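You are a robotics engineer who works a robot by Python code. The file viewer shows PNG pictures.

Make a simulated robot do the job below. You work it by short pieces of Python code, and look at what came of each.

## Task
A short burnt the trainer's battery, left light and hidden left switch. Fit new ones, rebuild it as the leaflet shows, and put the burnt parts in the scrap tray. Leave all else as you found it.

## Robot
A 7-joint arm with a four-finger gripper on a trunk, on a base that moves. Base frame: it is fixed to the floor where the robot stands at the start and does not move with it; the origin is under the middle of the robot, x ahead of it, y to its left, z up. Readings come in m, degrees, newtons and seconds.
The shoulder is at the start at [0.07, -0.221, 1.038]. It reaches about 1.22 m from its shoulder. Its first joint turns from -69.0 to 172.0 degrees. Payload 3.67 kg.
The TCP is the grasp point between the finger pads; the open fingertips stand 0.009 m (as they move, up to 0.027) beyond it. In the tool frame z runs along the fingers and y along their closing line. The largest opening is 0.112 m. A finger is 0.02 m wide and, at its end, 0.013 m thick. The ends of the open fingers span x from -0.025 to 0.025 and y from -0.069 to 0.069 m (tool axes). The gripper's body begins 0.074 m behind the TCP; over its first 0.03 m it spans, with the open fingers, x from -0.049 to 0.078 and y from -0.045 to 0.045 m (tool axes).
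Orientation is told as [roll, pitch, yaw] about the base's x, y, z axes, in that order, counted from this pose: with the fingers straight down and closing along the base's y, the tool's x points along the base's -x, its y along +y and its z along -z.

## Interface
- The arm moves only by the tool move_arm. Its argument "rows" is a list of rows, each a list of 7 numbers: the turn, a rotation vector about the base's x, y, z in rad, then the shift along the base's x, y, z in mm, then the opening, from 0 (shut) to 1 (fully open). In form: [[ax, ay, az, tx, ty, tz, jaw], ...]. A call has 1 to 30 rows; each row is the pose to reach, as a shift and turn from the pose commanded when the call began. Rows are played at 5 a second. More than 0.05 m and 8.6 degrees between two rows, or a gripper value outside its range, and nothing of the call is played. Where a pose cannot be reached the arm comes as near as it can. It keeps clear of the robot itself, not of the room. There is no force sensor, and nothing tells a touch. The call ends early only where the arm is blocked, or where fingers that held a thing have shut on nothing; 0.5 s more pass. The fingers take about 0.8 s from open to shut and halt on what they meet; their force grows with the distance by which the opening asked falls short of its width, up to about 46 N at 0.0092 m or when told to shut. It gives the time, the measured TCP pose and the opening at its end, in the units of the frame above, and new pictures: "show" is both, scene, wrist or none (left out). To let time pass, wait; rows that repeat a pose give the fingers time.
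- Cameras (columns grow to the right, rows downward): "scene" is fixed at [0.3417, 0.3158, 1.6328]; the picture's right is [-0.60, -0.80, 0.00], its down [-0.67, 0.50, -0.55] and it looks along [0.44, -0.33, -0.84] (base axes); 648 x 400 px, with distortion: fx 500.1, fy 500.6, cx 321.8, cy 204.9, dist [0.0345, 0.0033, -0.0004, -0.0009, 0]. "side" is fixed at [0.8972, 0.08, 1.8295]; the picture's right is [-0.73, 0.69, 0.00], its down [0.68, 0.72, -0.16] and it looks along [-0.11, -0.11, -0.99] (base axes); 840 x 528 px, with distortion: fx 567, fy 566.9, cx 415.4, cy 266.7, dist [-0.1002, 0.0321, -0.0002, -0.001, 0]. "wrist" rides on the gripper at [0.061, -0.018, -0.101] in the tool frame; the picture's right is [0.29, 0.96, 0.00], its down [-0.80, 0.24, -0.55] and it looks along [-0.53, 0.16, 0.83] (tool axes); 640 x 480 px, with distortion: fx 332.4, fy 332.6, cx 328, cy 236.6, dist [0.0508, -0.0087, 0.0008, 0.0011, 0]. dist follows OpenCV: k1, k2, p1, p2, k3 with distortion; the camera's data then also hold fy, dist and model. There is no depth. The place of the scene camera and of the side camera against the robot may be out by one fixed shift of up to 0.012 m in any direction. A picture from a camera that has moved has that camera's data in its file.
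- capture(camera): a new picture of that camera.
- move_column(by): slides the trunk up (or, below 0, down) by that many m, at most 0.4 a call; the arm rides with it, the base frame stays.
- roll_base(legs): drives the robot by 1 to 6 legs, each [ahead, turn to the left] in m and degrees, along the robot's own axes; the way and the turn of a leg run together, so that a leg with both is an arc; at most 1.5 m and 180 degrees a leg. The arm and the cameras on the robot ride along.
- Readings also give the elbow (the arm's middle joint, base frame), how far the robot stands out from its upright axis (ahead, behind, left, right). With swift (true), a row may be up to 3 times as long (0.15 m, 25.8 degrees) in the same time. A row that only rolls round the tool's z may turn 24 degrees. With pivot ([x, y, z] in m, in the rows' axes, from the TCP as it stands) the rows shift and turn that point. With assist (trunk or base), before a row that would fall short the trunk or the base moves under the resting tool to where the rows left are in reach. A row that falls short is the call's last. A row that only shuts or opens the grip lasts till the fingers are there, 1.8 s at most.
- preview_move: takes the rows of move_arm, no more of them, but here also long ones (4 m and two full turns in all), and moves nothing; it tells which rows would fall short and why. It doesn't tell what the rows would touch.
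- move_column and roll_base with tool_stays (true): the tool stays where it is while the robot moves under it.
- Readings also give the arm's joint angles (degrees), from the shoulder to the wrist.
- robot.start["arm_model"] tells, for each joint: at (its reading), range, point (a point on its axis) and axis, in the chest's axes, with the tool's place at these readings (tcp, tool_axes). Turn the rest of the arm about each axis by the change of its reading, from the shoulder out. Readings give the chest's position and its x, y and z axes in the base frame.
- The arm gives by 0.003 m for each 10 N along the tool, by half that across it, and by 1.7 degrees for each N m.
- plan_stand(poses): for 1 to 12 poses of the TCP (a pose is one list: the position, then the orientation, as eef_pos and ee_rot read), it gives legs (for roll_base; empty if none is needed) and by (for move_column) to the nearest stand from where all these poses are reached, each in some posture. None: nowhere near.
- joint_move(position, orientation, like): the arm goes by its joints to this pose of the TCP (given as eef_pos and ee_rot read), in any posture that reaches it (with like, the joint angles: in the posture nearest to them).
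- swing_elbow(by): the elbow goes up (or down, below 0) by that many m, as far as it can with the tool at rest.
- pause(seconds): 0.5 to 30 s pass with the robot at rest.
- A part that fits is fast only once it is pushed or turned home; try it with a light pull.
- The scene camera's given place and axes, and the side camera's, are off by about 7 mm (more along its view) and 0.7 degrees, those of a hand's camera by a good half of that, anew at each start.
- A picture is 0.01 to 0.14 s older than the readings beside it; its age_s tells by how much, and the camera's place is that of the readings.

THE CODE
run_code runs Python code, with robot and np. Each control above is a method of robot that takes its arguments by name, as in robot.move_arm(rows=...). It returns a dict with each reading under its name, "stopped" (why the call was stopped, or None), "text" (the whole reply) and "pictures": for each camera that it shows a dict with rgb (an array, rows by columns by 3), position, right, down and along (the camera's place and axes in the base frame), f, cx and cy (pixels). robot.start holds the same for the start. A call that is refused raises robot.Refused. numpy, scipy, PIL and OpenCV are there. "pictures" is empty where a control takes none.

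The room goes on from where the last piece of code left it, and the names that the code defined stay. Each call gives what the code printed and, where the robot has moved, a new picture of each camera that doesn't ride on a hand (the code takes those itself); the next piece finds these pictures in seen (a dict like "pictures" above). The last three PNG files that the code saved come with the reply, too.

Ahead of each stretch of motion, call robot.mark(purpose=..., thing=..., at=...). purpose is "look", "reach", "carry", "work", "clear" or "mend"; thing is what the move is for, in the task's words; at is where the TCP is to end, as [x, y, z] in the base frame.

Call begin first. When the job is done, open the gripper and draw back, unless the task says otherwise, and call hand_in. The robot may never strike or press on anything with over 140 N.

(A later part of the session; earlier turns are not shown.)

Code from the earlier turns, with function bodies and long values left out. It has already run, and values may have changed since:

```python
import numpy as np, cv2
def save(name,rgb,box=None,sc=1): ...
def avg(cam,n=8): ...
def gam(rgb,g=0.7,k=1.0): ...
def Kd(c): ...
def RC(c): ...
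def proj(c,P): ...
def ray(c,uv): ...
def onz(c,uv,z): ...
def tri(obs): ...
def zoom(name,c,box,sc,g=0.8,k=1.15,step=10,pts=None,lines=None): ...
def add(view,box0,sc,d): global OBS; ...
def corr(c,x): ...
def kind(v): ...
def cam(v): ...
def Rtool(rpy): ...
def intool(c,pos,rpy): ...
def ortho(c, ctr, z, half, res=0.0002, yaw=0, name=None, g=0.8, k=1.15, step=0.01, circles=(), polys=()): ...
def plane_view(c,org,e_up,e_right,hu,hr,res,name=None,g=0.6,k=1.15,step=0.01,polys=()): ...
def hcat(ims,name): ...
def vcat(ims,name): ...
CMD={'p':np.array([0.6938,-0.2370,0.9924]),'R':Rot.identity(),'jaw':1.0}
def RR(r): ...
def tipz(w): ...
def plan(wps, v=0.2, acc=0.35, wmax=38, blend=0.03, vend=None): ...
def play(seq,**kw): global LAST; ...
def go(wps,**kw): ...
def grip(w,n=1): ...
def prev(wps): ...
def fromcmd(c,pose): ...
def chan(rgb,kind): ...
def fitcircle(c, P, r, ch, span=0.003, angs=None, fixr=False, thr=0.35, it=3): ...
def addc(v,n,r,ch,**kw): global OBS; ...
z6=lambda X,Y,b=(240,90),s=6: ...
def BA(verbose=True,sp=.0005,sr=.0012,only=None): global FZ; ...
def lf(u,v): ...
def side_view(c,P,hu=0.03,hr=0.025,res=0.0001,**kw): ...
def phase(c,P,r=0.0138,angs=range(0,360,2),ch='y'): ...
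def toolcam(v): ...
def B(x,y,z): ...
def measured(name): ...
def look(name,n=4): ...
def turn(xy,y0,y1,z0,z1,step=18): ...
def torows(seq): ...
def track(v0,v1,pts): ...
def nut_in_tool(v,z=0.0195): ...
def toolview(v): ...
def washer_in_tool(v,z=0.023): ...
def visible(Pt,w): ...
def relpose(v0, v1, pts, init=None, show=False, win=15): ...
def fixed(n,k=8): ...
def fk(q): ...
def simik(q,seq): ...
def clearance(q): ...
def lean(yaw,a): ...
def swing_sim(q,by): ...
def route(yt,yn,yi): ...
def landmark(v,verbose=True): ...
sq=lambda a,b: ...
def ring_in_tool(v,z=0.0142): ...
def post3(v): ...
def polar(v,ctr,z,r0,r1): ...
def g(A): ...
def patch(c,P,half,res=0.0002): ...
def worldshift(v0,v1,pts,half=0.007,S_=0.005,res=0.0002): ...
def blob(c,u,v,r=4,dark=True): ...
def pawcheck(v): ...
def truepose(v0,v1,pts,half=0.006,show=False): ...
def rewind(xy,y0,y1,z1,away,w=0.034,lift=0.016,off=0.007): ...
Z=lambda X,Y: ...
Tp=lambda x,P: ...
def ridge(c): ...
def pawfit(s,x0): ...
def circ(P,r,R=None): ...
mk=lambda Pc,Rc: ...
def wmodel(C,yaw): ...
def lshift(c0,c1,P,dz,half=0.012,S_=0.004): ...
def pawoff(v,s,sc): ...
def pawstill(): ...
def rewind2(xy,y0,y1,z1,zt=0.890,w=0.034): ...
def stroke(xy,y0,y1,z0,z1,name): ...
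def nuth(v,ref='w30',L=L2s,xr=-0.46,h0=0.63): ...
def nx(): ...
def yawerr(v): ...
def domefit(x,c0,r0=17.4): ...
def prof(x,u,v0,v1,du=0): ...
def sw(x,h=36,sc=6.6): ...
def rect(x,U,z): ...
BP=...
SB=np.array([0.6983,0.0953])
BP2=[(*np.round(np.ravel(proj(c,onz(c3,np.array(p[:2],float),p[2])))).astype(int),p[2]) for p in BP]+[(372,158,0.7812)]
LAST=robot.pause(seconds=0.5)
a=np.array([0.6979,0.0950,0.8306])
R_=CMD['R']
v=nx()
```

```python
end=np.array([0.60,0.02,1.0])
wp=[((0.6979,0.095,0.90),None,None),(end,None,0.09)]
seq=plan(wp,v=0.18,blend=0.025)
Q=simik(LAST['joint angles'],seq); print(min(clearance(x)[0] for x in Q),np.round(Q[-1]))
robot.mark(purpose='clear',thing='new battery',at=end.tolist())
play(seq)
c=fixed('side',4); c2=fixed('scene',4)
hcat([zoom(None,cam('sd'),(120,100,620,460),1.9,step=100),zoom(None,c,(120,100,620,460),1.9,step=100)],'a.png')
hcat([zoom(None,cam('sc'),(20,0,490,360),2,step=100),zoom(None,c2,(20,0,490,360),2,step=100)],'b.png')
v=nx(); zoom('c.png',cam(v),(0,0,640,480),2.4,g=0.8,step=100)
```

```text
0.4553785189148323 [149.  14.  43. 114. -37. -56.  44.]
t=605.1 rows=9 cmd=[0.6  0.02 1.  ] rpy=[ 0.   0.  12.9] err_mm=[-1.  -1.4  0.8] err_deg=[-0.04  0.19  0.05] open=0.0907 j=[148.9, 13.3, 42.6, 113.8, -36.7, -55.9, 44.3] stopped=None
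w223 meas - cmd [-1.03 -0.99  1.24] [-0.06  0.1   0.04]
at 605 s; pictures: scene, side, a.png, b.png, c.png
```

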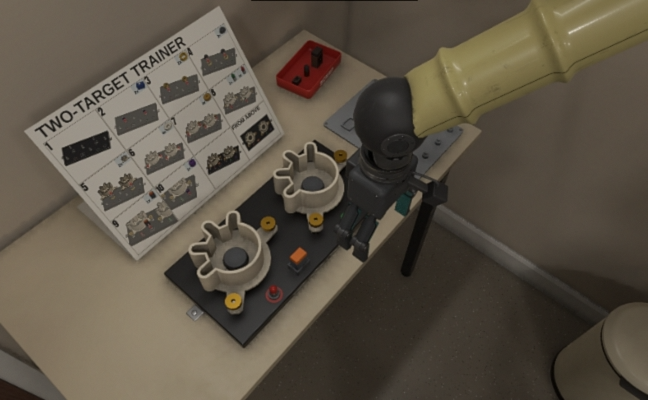

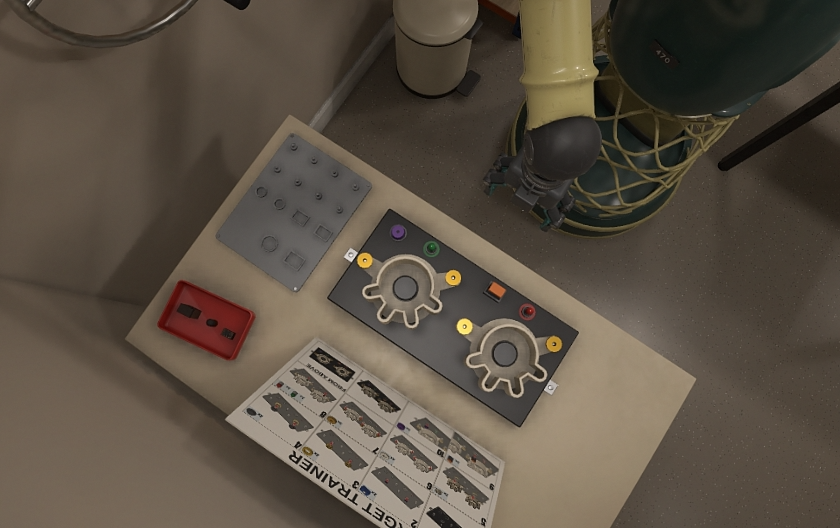

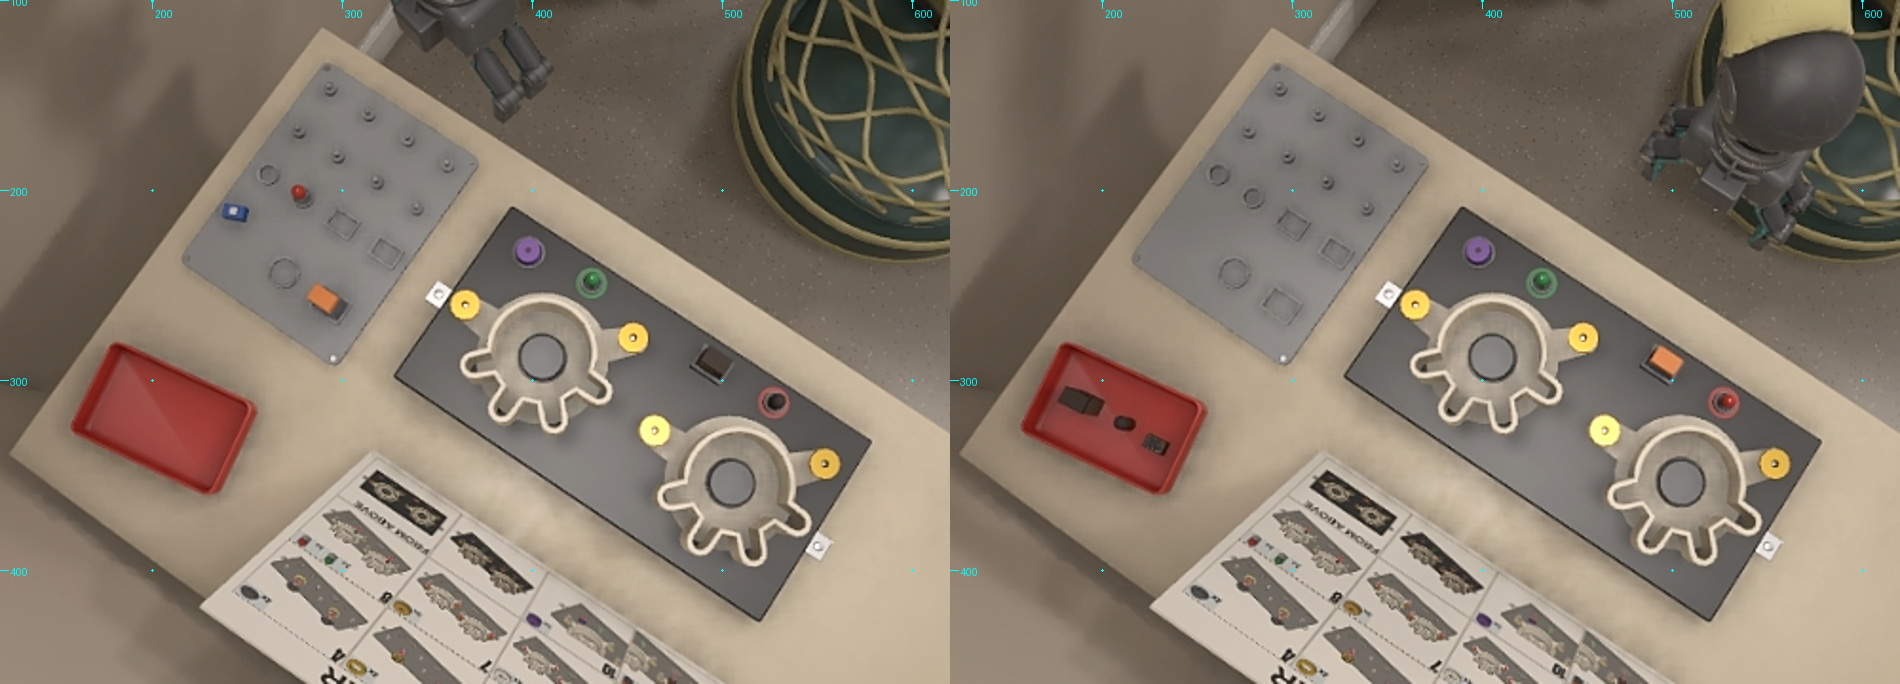

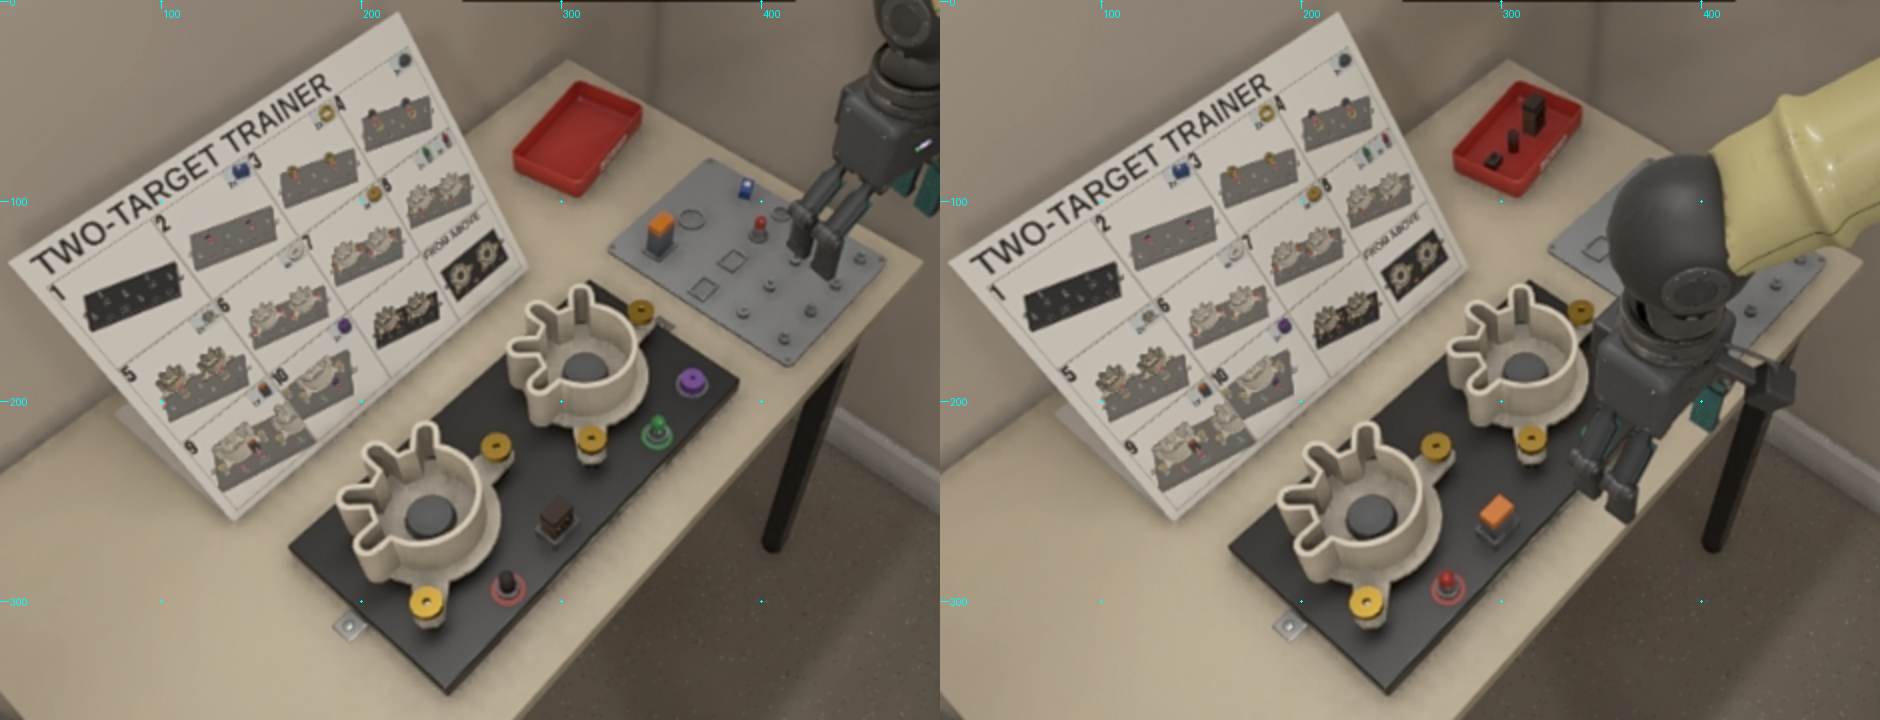

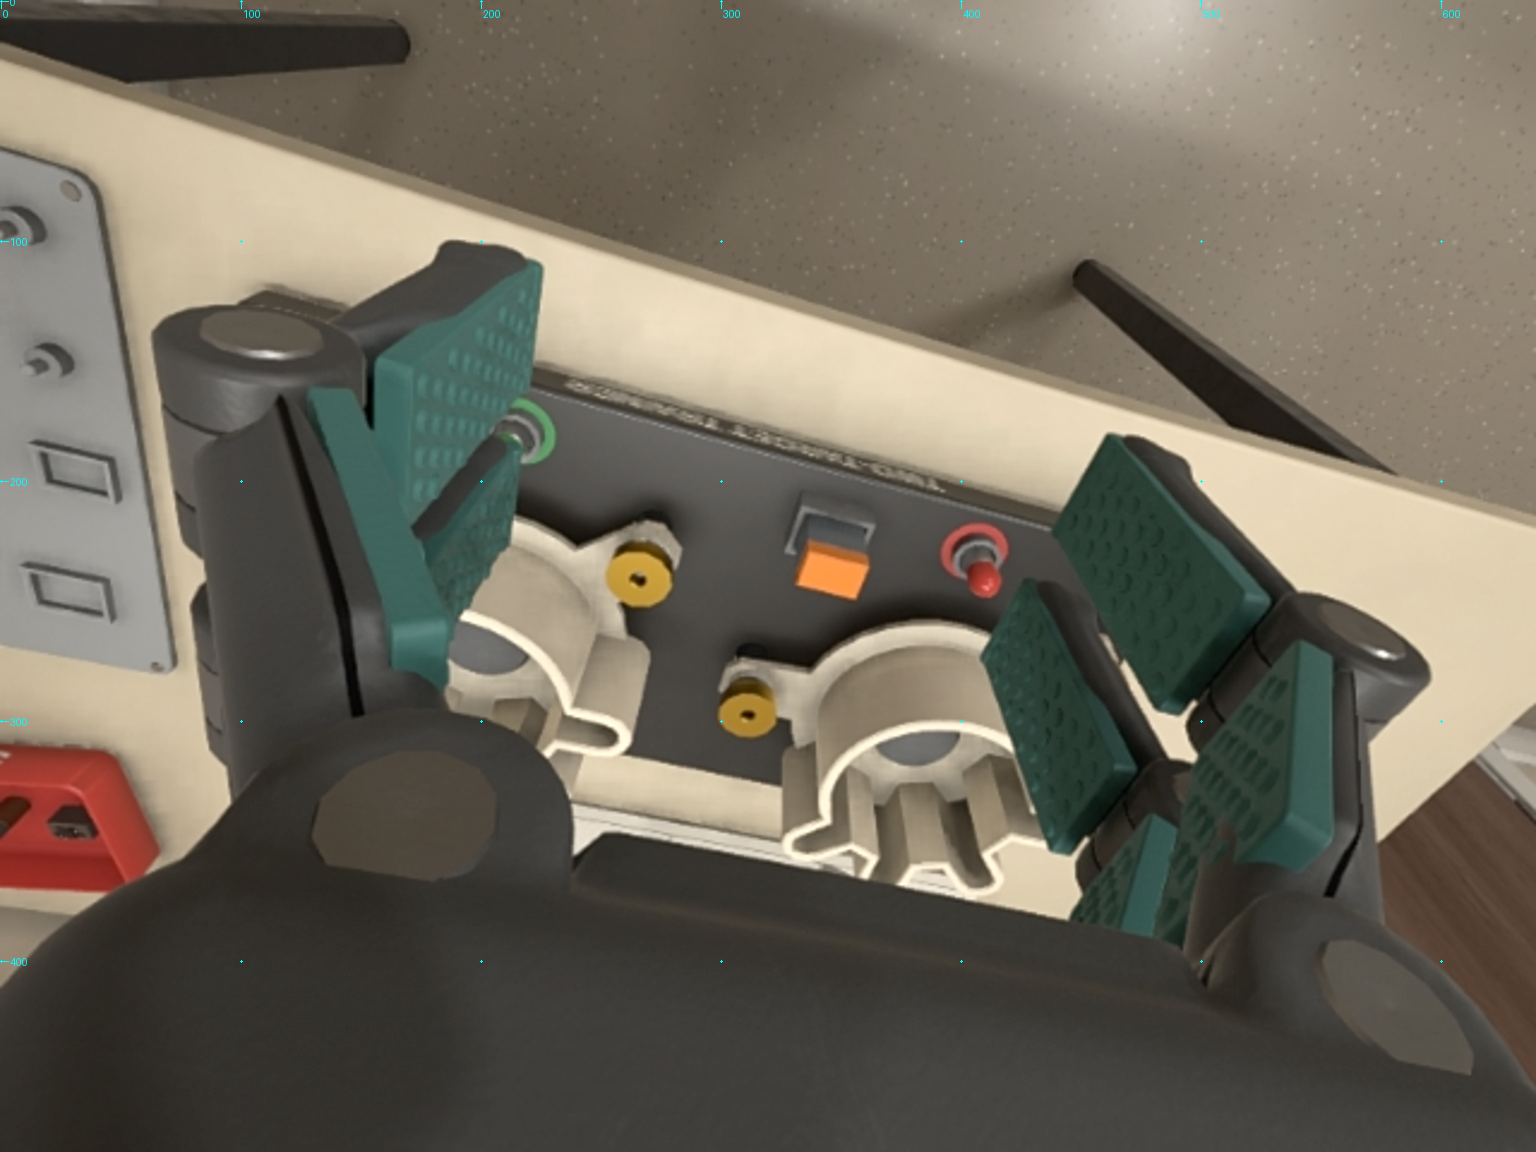

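Request:
hand_in()

```text
Handed in.
```

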